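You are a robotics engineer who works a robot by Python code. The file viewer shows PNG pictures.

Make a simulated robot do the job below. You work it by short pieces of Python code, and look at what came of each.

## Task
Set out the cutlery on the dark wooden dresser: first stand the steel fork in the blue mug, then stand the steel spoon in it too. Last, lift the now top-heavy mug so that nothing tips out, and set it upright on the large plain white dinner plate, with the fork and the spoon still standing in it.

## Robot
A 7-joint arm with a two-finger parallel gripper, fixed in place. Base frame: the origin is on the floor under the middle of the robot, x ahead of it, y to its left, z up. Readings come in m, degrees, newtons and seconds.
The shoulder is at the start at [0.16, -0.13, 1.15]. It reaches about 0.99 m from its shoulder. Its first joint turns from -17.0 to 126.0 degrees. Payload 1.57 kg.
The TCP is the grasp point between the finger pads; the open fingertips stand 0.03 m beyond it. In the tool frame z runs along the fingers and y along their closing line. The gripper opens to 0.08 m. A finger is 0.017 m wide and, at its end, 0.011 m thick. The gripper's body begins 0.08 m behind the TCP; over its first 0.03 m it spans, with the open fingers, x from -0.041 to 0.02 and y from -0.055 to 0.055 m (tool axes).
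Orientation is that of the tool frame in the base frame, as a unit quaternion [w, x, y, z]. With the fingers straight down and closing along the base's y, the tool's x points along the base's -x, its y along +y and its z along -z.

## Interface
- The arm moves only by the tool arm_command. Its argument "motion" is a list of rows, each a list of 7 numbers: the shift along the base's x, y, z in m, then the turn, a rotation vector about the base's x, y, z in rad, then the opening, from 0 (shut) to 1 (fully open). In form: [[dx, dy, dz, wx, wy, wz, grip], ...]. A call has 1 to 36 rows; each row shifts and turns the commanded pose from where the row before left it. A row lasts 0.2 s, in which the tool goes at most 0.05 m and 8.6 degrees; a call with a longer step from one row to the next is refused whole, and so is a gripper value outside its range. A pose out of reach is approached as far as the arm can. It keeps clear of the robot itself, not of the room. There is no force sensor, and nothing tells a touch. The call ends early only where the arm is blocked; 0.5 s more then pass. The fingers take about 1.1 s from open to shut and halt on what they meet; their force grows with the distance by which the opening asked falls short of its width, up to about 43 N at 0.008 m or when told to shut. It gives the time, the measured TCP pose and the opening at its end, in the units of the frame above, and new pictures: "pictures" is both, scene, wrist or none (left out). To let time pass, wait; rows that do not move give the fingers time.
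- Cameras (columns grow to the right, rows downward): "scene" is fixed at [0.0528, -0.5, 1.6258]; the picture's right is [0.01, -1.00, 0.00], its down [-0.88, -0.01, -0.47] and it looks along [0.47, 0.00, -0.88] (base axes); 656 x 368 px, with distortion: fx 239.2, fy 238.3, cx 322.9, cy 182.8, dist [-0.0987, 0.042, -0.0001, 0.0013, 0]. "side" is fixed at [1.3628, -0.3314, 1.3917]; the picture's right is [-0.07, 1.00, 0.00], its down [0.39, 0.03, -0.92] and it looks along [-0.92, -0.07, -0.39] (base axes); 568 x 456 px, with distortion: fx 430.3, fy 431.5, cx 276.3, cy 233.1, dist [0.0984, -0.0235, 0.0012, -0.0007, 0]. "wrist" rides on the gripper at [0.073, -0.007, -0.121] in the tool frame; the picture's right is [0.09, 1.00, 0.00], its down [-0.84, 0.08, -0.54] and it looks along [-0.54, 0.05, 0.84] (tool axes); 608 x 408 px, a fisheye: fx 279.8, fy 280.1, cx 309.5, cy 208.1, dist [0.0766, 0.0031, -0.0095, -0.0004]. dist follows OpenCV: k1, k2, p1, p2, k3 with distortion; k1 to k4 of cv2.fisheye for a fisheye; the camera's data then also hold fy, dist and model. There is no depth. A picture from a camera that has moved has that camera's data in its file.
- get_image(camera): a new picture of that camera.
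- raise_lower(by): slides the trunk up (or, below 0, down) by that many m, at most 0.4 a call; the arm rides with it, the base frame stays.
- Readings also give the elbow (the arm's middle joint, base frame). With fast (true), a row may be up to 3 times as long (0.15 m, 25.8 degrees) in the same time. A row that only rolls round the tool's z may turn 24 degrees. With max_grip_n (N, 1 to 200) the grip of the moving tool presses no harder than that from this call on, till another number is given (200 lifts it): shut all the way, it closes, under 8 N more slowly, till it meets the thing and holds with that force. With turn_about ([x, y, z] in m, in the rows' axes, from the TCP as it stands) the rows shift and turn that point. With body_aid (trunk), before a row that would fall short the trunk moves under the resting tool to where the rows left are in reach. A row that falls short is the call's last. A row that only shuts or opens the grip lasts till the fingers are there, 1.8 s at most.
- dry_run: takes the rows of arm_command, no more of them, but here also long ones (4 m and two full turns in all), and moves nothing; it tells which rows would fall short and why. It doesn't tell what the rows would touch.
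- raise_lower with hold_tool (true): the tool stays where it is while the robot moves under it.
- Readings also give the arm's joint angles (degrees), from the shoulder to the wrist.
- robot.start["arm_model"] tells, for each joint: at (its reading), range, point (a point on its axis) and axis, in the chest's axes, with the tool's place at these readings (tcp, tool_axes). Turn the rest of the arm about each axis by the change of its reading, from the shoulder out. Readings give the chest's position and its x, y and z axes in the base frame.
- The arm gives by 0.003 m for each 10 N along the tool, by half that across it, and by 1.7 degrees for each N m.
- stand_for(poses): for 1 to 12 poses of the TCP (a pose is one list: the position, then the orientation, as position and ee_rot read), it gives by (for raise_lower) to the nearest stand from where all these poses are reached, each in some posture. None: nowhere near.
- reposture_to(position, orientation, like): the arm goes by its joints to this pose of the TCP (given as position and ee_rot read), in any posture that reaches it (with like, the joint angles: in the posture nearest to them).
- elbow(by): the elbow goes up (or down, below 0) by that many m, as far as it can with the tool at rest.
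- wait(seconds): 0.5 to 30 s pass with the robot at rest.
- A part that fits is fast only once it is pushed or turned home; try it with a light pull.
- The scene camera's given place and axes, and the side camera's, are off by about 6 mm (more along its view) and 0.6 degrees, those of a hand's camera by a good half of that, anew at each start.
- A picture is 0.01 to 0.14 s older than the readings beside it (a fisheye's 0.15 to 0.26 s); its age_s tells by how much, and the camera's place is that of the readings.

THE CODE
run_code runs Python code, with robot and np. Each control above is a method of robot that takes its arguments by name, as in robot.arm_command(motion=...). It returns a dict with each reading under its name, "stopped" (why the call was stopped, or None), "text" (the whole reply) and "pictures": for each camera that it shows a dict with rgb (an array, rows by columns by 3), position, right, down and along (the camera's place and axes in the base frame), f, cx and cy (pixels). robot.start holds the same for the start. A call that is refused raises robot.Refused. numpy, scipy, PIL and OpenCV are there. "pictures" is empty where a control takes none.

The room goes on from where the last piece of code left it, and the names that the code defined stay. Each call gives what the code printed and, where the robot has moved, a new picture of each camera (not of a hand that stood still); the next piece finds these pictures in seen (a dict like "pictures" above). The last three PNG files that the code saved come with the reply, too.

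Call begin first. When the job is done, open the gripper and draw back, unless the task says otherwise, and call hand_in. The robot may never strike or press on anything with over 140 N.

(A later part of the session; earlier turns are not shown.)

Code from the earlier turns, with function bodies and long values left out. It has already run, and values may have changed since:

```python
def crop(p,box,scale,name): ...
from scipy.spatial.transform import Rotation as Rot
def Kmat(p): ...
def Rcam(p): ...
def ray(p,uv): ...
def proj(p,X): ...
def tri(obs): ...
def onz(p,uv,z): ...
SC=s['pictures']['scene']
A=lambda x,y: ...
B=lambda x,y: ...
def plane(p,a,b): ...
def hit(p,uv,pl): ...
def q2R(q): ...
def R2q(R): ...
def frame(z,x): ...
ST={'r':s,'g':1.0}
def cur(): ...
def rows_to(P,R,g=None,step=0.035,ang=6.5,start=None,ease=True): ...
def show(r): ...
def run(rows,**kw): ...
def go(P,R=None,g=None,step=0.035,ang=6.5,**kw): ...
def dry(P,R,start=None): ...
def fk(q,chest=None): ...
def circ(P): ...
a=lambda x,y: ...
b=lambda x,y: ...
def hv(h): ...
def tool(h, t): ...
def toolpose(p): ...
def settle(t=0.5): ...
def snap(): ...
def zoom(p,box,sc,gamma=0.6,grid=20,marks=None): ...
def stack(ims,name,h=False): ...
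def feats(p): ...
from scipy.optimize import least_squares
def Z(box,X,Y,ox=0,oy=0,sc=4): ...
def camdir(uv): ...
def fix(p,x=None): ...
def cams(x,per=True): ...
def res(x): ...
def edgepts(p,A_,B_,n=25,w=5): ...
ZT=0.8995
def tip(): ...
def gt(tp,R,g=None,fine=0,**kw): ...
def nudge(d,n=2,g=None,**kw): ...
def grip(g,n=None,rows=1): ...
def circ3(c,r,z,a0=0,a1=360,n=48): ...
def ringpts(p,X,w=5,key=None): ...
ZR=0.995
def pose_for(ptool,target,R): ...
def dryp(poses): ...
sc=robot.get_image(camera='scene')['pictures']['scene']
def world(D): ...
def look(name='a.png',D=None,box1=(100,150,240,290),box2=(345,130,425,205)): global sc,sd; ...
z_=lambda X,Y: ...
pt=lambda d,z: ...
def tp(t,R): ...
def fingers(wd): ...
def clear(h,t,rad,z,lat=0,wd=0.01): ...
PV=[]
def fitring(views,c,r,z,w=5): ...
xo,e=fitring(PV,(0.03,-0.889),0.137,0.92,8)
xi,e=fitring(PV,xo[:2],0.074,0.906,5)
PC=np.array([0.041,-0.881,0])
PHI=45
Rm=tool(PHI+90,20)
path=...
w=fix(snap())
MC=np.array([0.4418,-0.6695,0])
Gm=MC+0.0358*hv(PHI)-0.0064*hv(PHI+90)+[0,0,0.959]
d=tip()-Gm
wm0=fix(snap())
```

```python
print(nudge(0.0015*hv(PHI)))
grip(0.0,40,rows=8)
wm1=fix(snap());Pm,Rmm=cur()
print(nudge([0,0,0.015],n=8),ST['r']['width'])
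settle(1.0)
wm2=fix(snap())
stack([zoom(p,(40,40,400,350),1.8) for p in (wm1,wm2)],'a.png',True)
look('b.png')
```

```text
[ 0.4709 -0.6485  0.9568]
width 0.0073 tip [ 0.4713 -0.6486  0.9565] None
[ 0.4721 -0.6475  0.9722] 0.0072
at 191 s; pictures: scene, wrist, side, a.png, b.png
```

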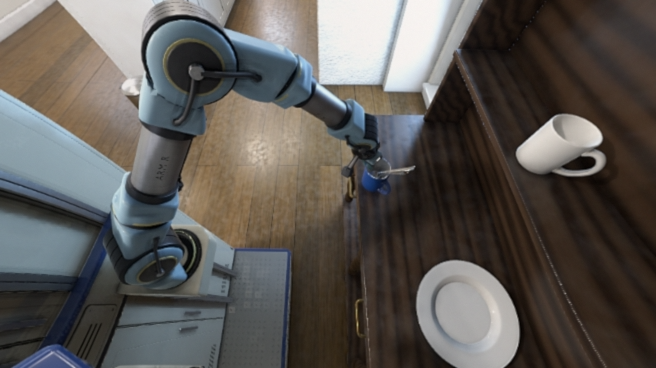

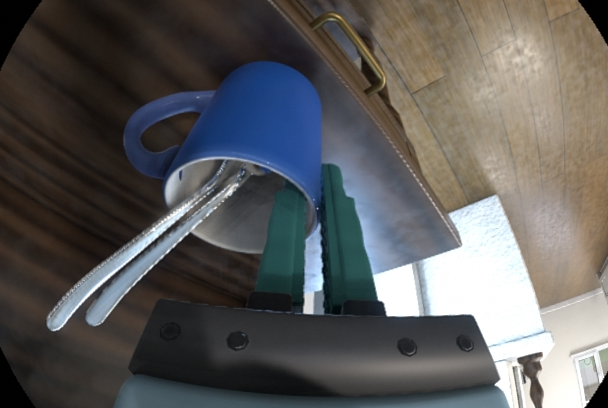

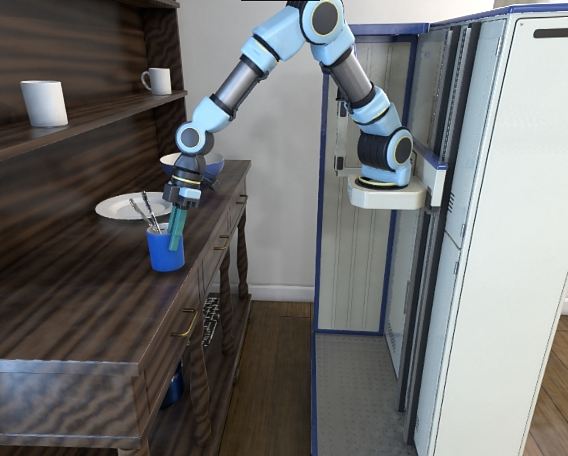

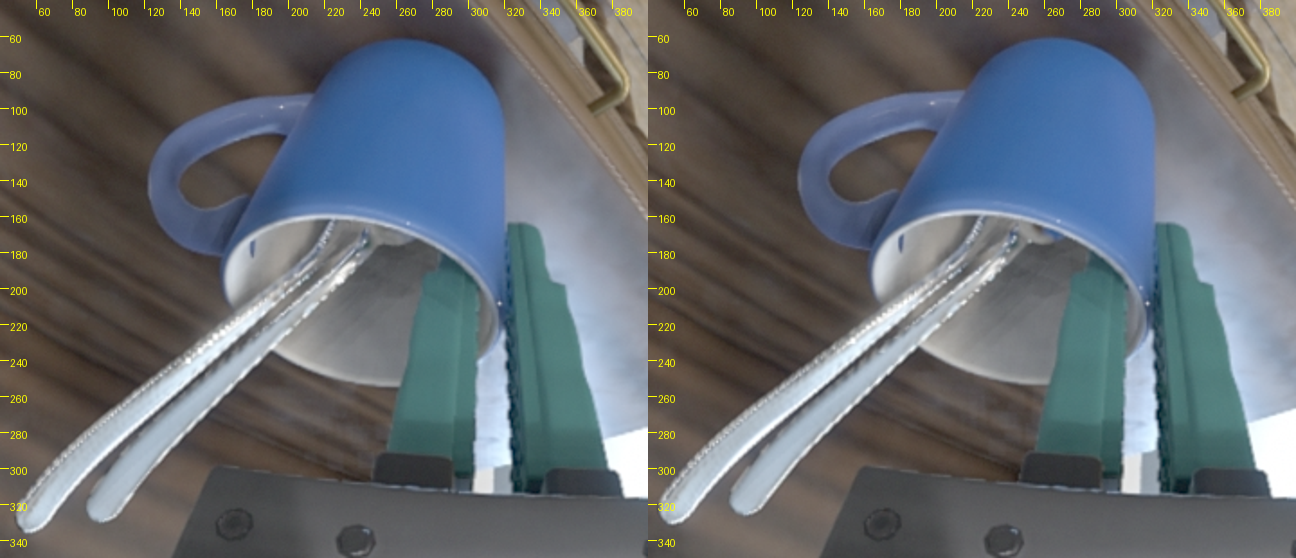

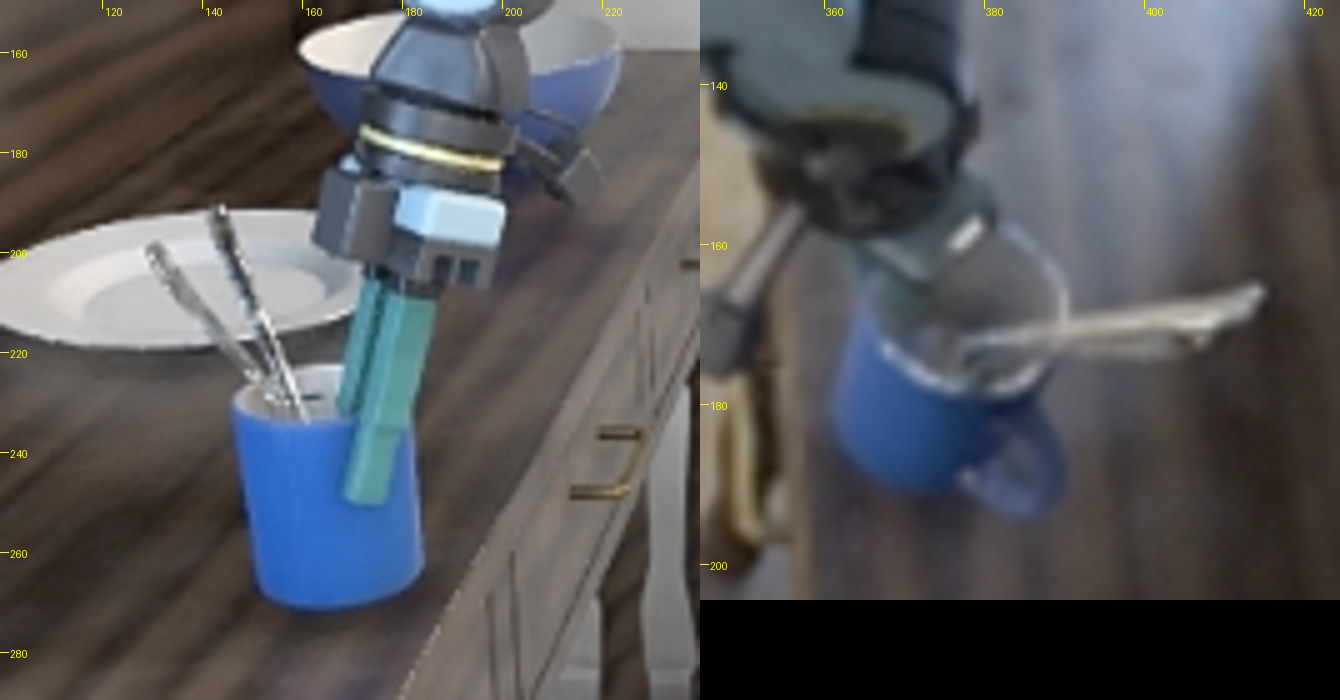

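```python
MB=Rmm.T@(MC+[0,0,ZT]-Pm)
def Rz(a): return Rot.from_rotvec([0,0,np.radians(a)]).as_matrix()
def mugpose(xy,z,yaw):
    R=Rz(yaw)@Rmm;return pose_for(MB,[xy[0],xy[1],z],R),R
def base():
    P,R=cur();return P+R@MB
PT=PC+[0,0.004,0]
path=[mugpose(MC+[-0.005,-0.01,0],0.95,0),mugpose([0.25,-0.775],0.95,-14),mugpose(PT,0.95,-27),mugpose(PT,0.905,-27)]
dryp(path)
go(*path[0],step=0.006);settle()
go(*path[1],step=0.011);settle();print(base())
wm3=fix(snap())
stack([zoom(p,(40,40,400,350),1.8) for p in (wm2,wm3)],'a.png',True)
```

```text
12 every row is in reach
t 193.6 pos [0.4592, -0.6514, 1.0344] w 0.0072 q [45.3, 33.7, -22.8, 103.0, 36.9, 30.9, -47.3] elbow [0.3271, -0.3227, 1.465] chestz 1.1489 stopped None
   err [0.0001 0.0002 0.0008] [0.06 0.24 0.24]
t 199.3 pos [0.2783, -0.7525, 1.0351] w 0.0072 q [64.1, 38.1, -25.2, 95.6, 39.7, 36.2, -53.4] elbow [0.2669, -0.3871, 1.4471] chestz 1.1494 stopped None
   err [ 0.0004 -0.0005  0.0001] [ 0.23 -0.19 -0.1 ]
[ 0.2495 -0.7749  0.95  ]
at 200 s; pictures: scene, wrist, side, a.png
```

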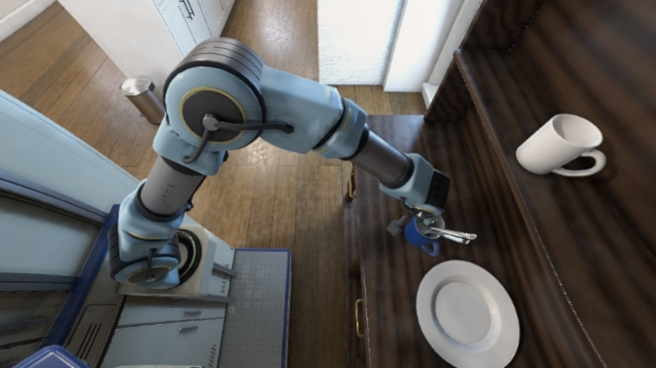

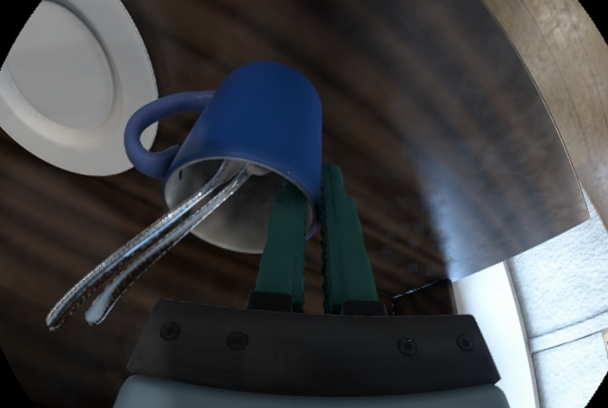

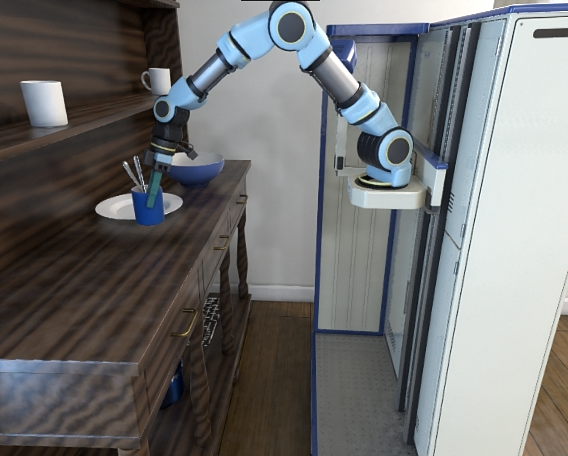

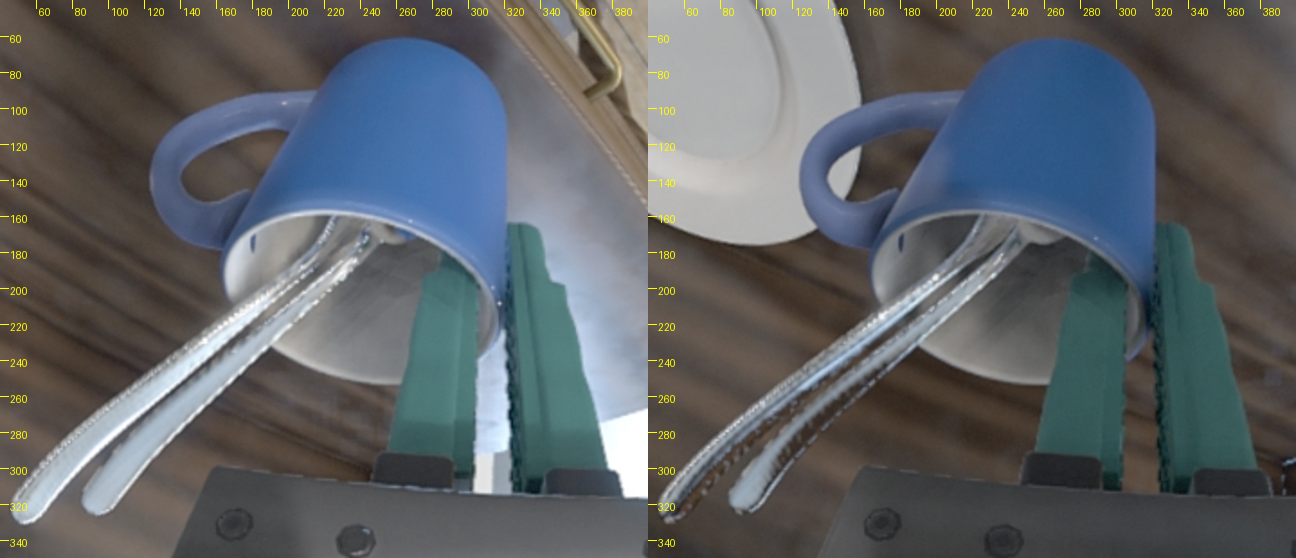

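```python
go(*mugpose(PT,0.943,-27),step=0.011);settle();print(base())
go(*mugpose(PT,0.917,-27),step=0.005);settle();print(base())
wm4=fix(snap())
zoom(wm4,(40,0,480,350),2.2,gamma=0.9,marks=proj(wm4,np.r_[circ3(xi[:2],xi[2],xi[3],n=24),circ3(PT,0.039,0.907,n=24)])).save('a.png')
print(fk(ST['r']['joint angles'])[2][5])
look('b.png',box1=(80,90,220,230),box2=(410,240,540,368))
```

```text
t 205.5 pos [0.0724, -0.8629, 1.0284] w 0.0072 q [84.5, 53.6, -29.1, 67.6, 42.5, 51.3, -51.9] elbow [0.1709, -0.4741, 1.3649] chestz 1.1483 stopped None
   err [ 0.0015  0.0009 -0.0002] [-0.21  0.16 -0.43]
[ 0.0409 -0.8791  0.9427]
t 207.8 pos [0.0735, -0.8606, 1.003] w 0.0072 q [84.6, 54.8, -28.1, 69.3, 43.1, 48.3, -52.8] elbow [0.1747, -0.4784, 1.3531] chestz 1.1483 stopped None
   err [ 0.0004 -0.0014 -0.0008] [-0.27 -0.17  0.14]
[ 0.0411 -0.876   0.9185]
[ 0.053  -0.7878  1.2152]
at 209 s; pictures: scene, wrist, side, a.png, b.png
```

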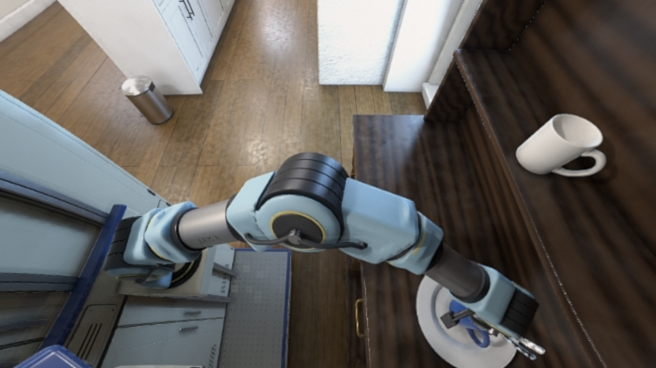

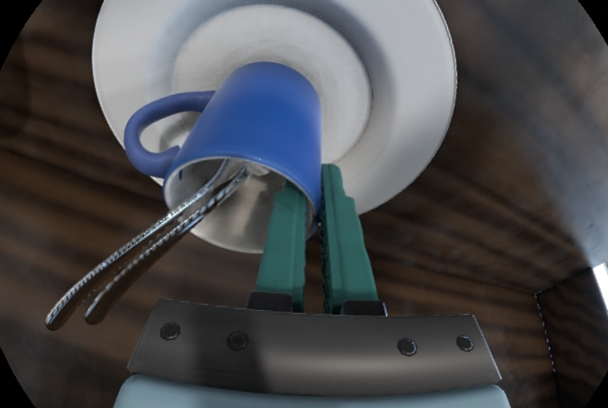

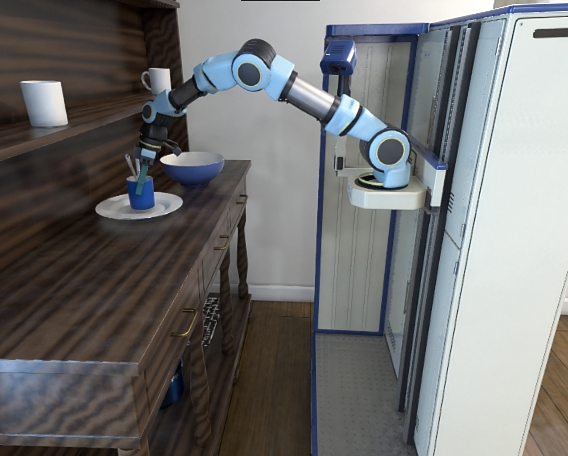

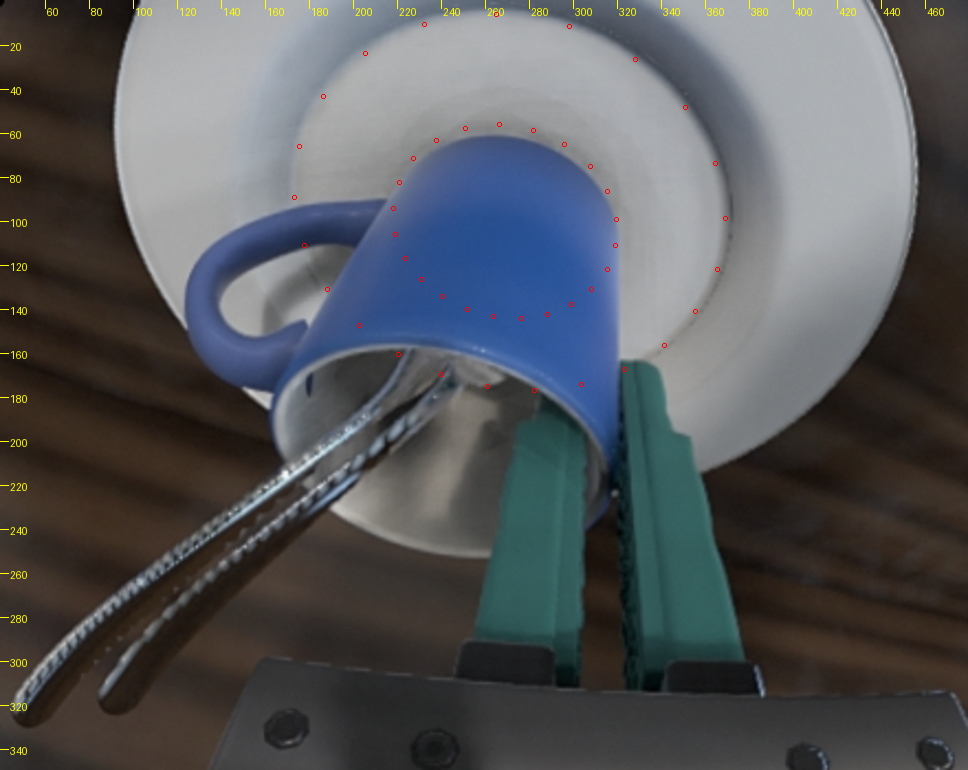

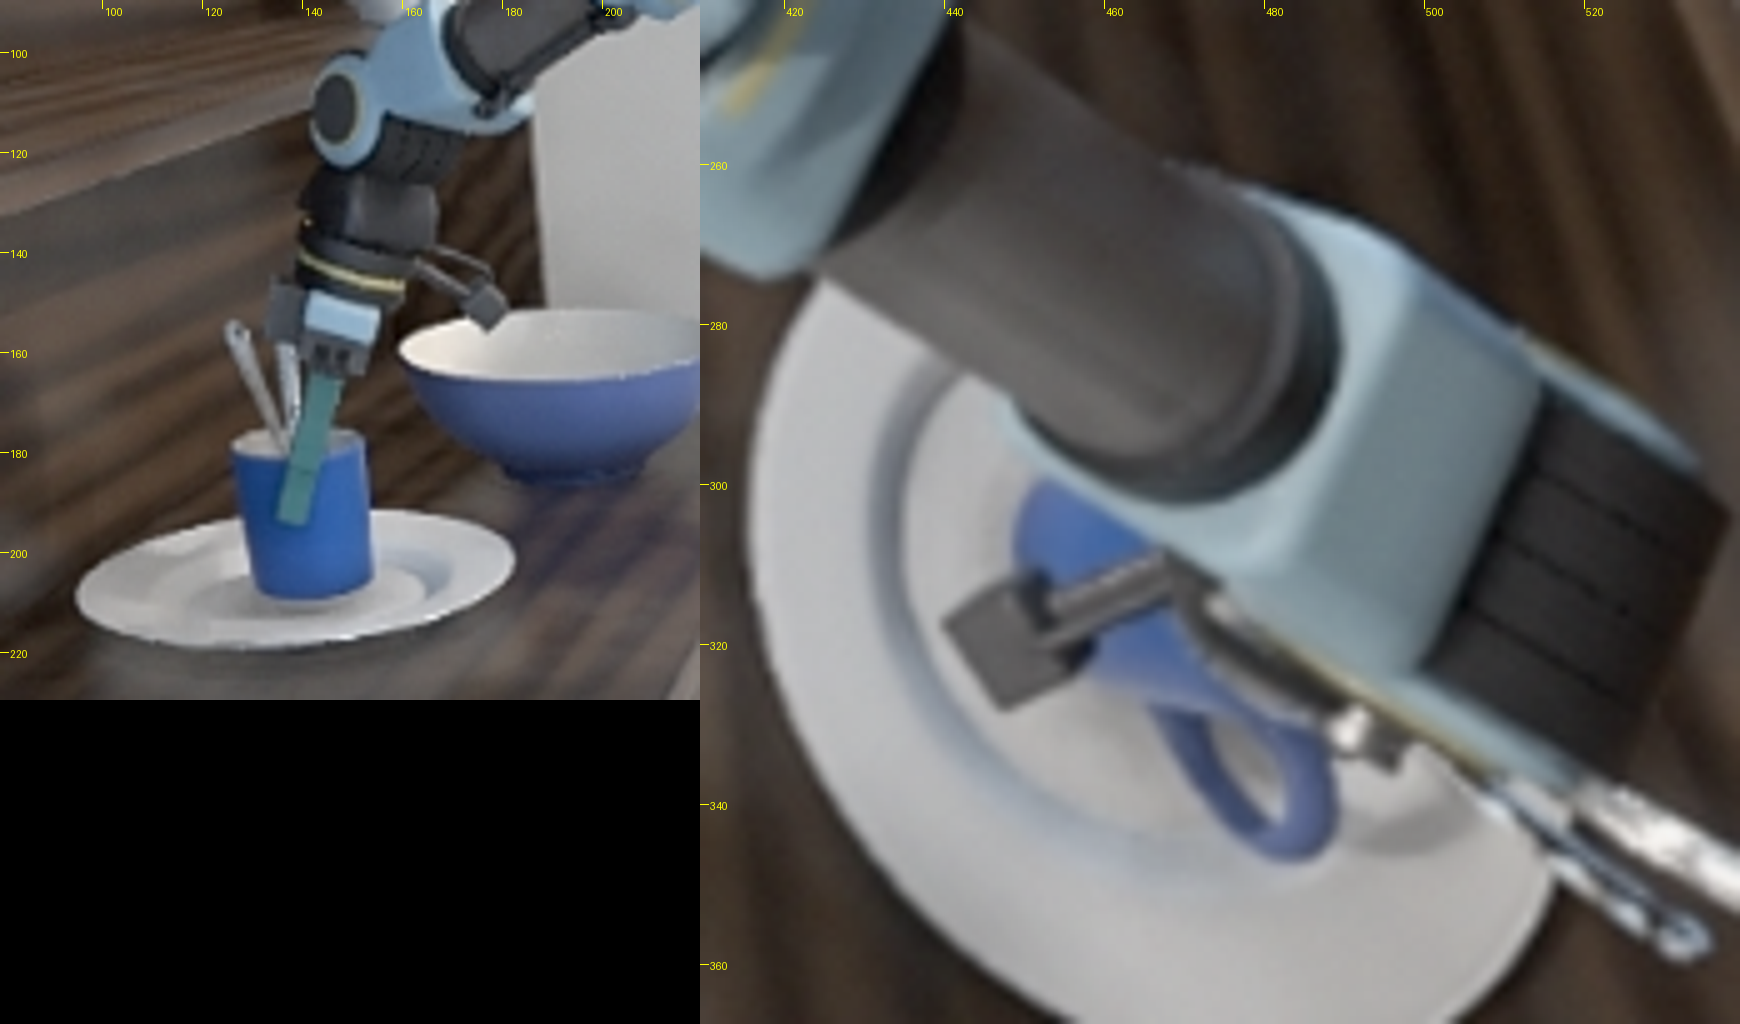

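```python
def rimrow(p):
    im=p['rgb'].astype(float);f=im[...,0]/(im[...,2]+5)
    pr=f[150:175,200:216].mean(1);ss=np.arange(0,24,0.05);v=np.interp(ss,np.arange(25),pr)
    th=(pr[:4].mean()+pr.max())/2
    return 150+ss[np.argmax(v>th)]
print([round(rimrow(p),2) for p in (wm0,wm1,wm2,wm3,wm4)])
r0=rimrow(wm4)
nudge([0,0,-0.005],n=4)
for i in range(8):
    p=fix(snap());rr_=rimrow(p);print(base(),round(rr_-r0,2))
    if rr_-r0>1.2 or base()[2]<0.9035: break
    nudge([0,0,-0.0015],n=3)
stack([zoom(q,(40,40,400,350),1.8) for q in (wm4,p)],'a.png',True)
```

```text
[np.float64(161.55), np.float64(159.55), np.float64(157.15), np.float64(156.65), np.float64(156.8)]
[ 0.0404 -0.8754  0.9117] -0.05
[ 0.0404 -0.8758  0.9116] -0.05
[ 0.0406 -0.8763  0.9092] -0.05
[ 0.0408 -0.8757  0.9099] -0.05
[ 0.0407 -0.8767  0.9075] -0.05
[ 0.04   -0.8764  0.9074] 0.1
[ 0.0398 -0.8762  0.9073] 0.25
[ 0.0395 -0.8761  0.9069] 0.3
at 225 s; pictures: scene, wrist, side, a.png
```

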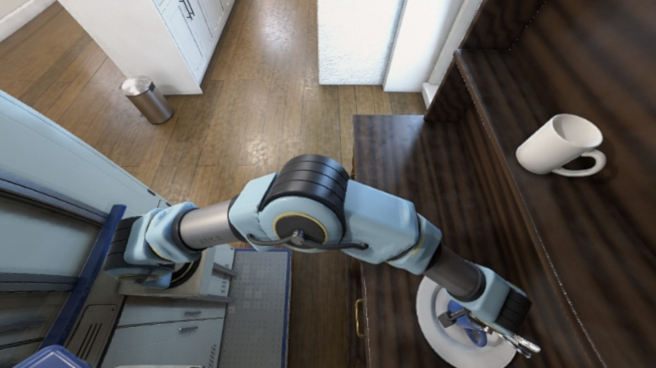

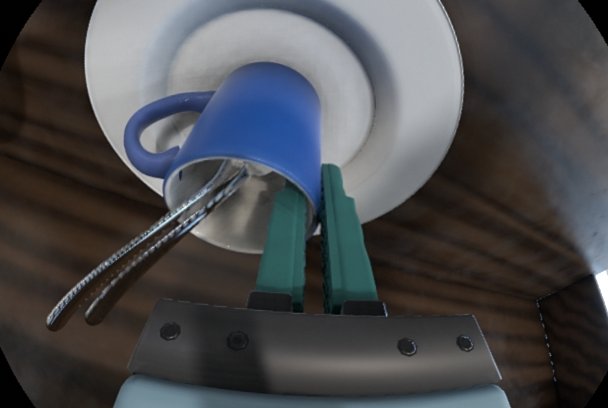

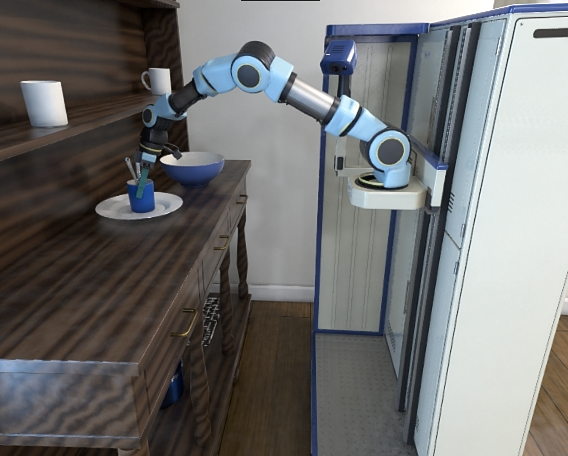

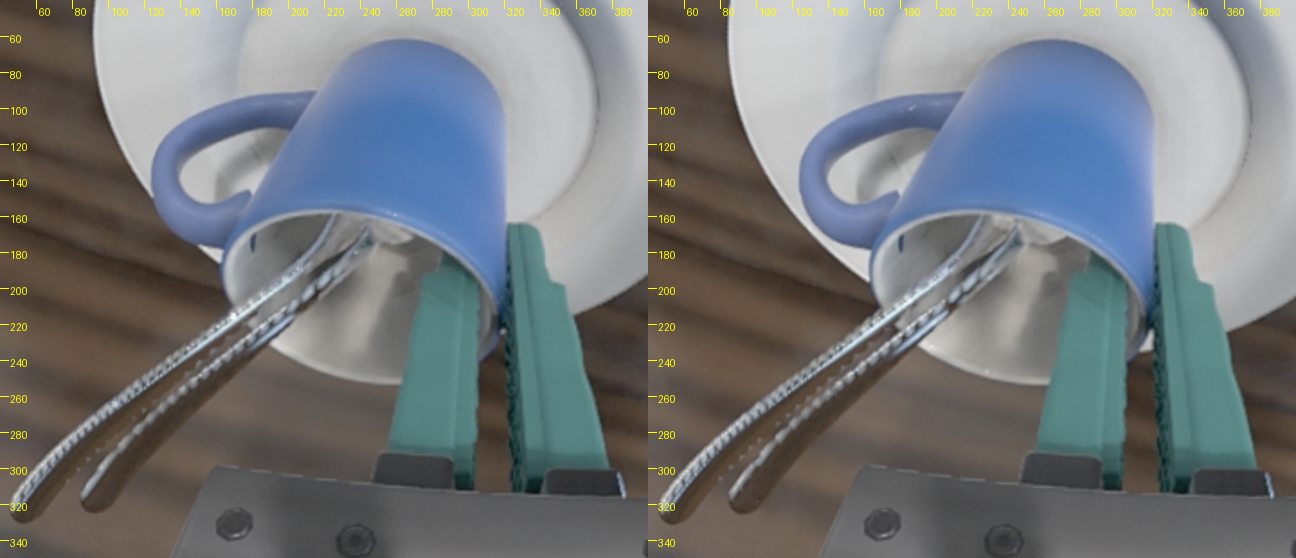

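```python
print(base())
nudge([0,0,0.002],n=3);print(base())
ST['g']=0.07
grip(0.13,rows=1)
grip(0.27,rows=3)
p=fix(snap())
zoom(p,(40,0,480,350),2.2,gamma=0.9).save('a.png')
```

```text
[ 0.0394 -0.8758  0.9069]
[ 0.0394 -0.8758  0.9068]
width 0.0105 tip [ 0.076  -0.8708  0.9593] None
width 0.022 tip [ 0.0767 -0.8711  0.9588] None
at 229 s; pictures: scene, wrist, side, a.png
```

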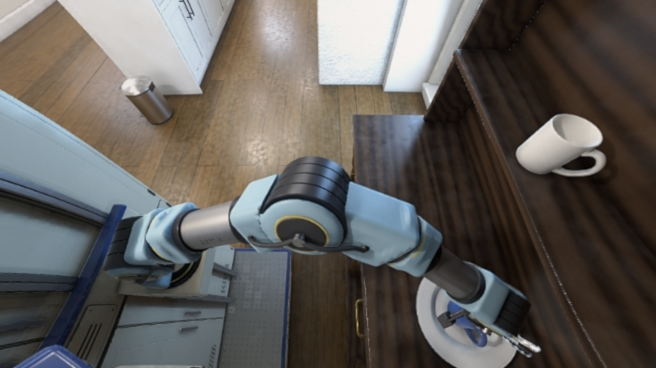

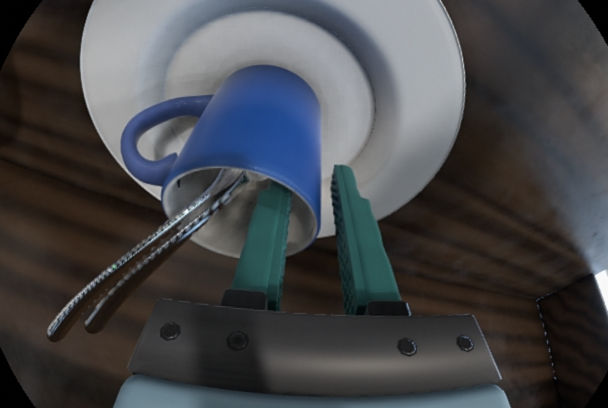

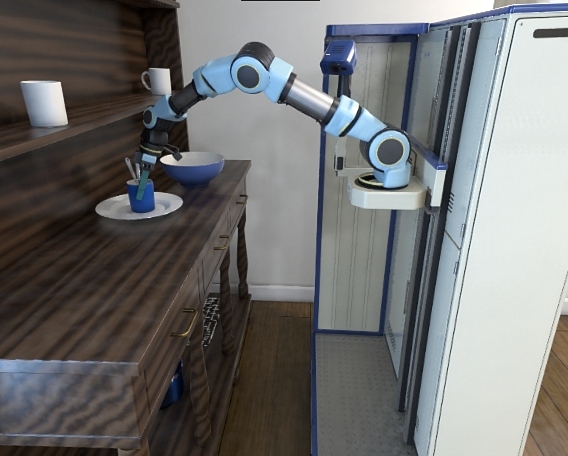

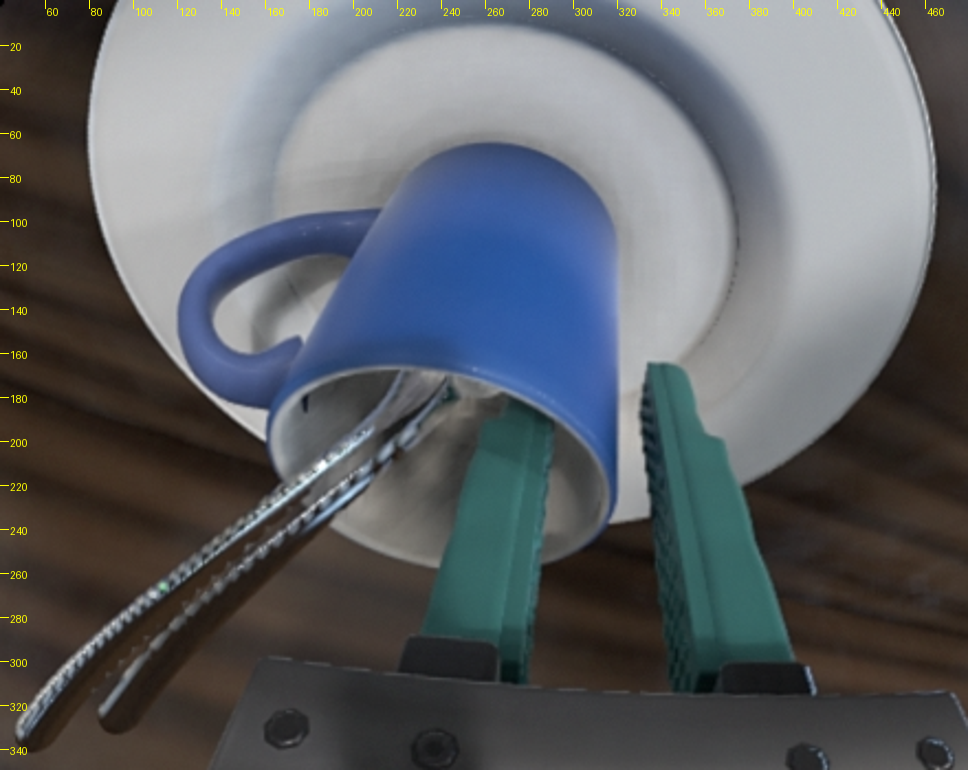

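```python
P,R=cur()
go(P+[0,0,0.06]+0.014*hv(108),R,step=0.008);settle()
gt([0.07,-0.80,1.07],tool(100,22),step=0.02)
pf=fix(snap())
gt([0.30,-0.60,1.12],tool(110,20),step=0.03)
grip(1.0,200)
gt([0.50,-0.40,1.15],tool(140,5),step=0.035)
settle(3)
zoom(pf,(120,0,480,260),3,gamma=0.9).save('a.png')
look('b.png',box1=(80,130,220,230),box2=(410,250,560,368))
print(np.abs(sc['rgb'].astype(int)-SC['rgb'].astype(int))[100:190,505:615].mean())
```

```text
t 231.7 pos [0.0695, -0.8484, 1.0487] w 0.022 q [84.2, 49.9, -28.8, 71.5, 40.7, 50.4, -52.0] elbow [0.1771, -0.4593, 1.3867] chestz 1.1483 stopped None
   err [ 0.0003  0.0004 -0.0017] [0. 0. 0.]
t 233.8 pos [0.0677, -0.7882, 1.0979] w 0.022 q [78.8, 38.2, -33.2, 87.3, 41.5, 45.2, -48.6] elbow [0.1928, -0.4064, 1.4479] chestz 1.1498 stopped None
   tip [ 0.0697 -0.7994  1.07  ] err [ 0.0003 -0.0005  0.    ] [-0.16  0.14  0.13]
t 238.4 pos [0.298, -0.5886, 1.1469] w 0.022 q [36.4, 10.2, -41.5, 119.3, 16.4, 33.8, -18.2] elbow [0.225, -0.2099, 1.5408] chestz 1.1494 stopped None
   tip [ 0.3015 -0.5984  1.1187] err [-0.0014 -0.0017  0.0013] [0.14 0.19 0.29]
width 0.0801 tip [ 0.3014 -0.6003  1.1191] None
t 243.5 pos [0.4979, -0.397, 1.1809] w 0.0801 q [13.8, 6.7, -26.4, 113.3, 3.2, 55.8, -1.5] elbow [0.2376, -0.1666, 1.5467] chestz 1.1494 stopped None
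   tip [ 0.4994 -0.3988  1.1511] err [ 0.0004 -0.0013 -0.0011] [ 0.14 -0.3   0.04]
0.9866666666666667
at 247 s; pictures: scene, wrist, side, a.png, b.png
```

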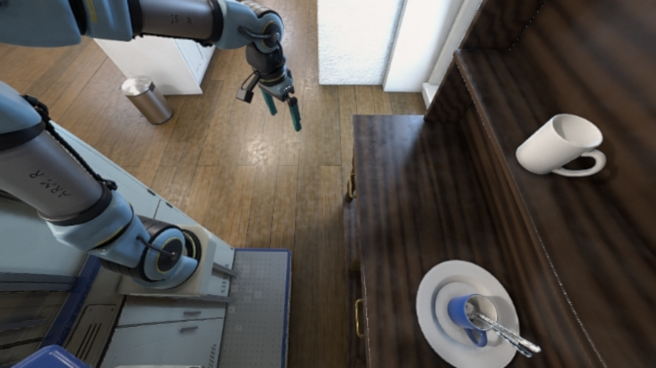

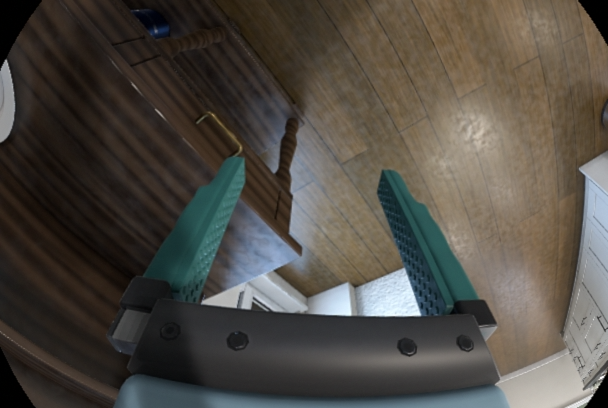

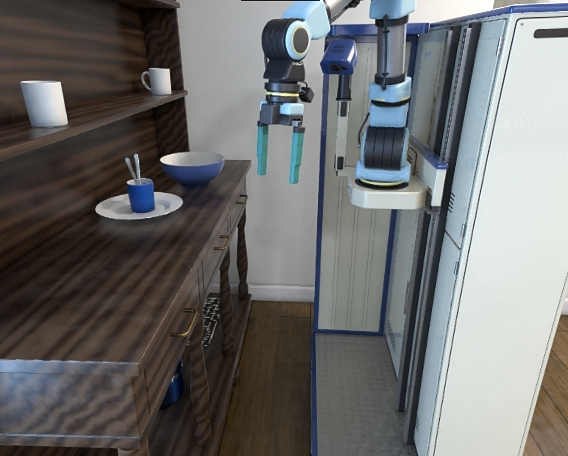

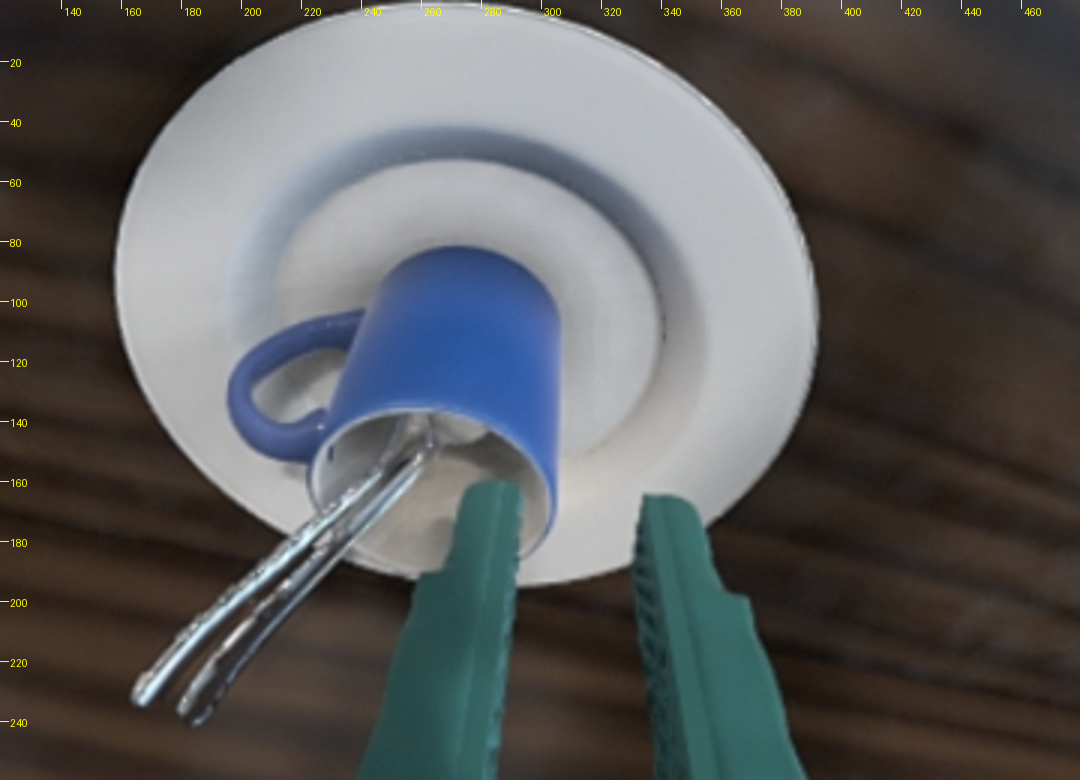

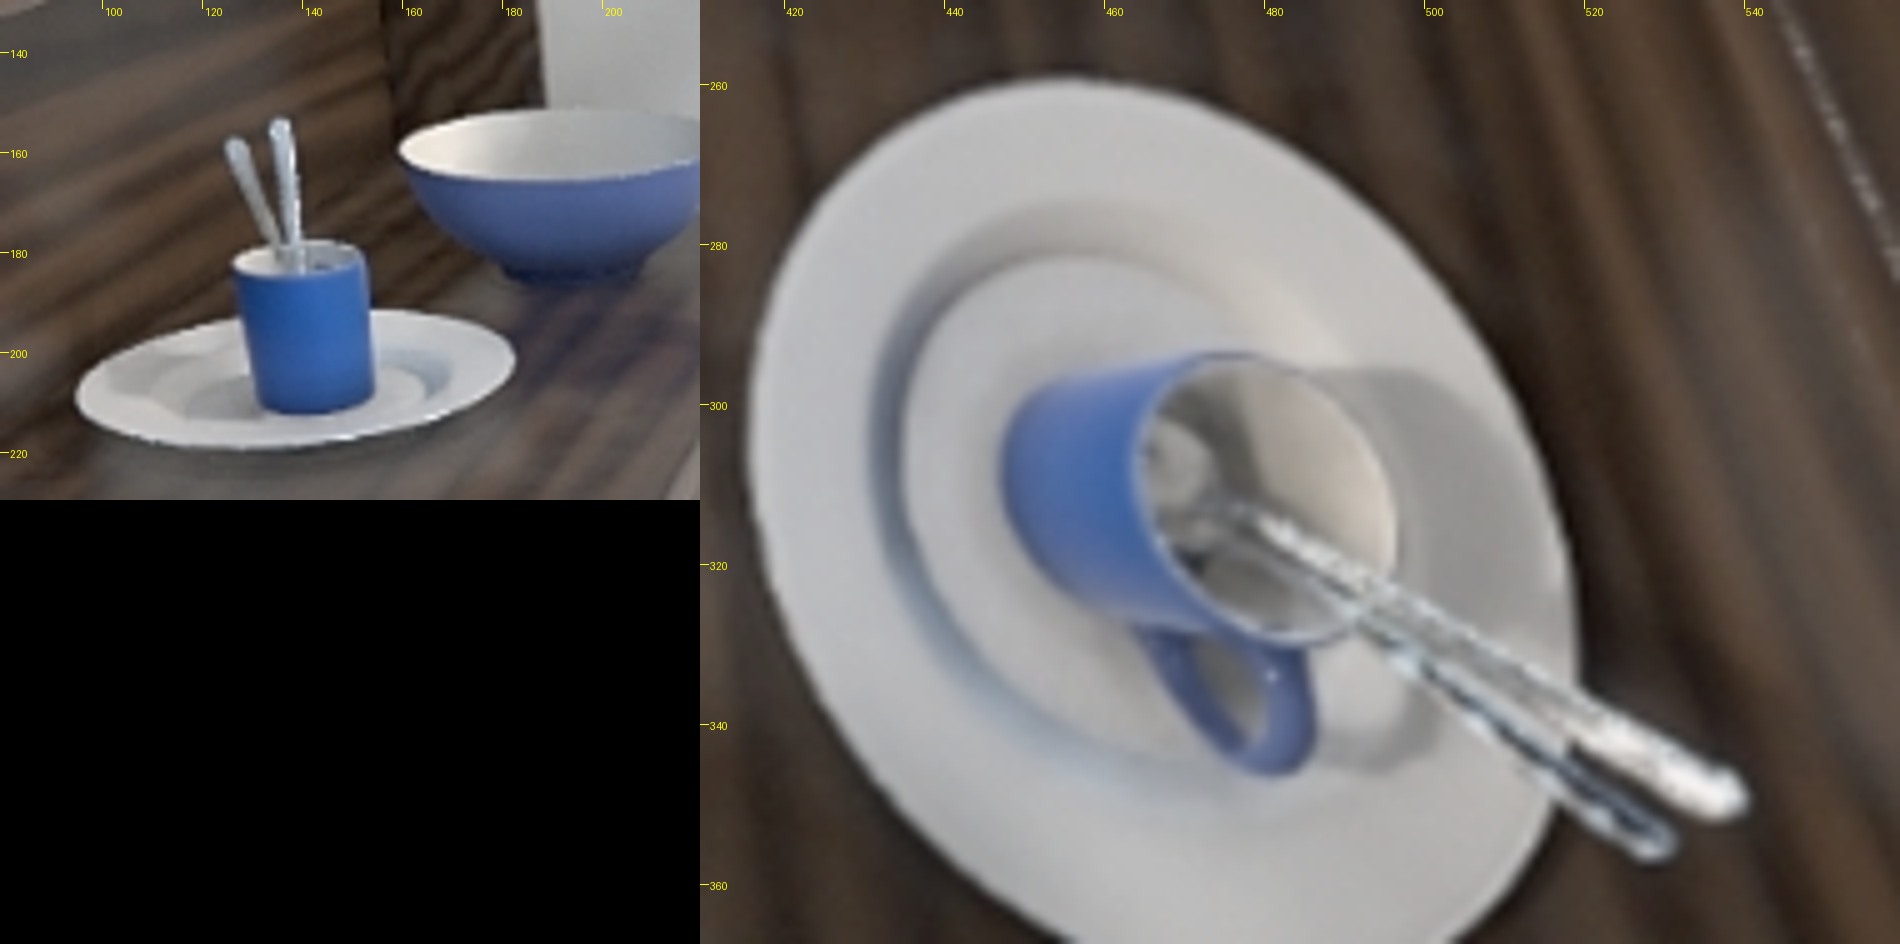

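Request:
hand_in()

```text
Handed in.
```

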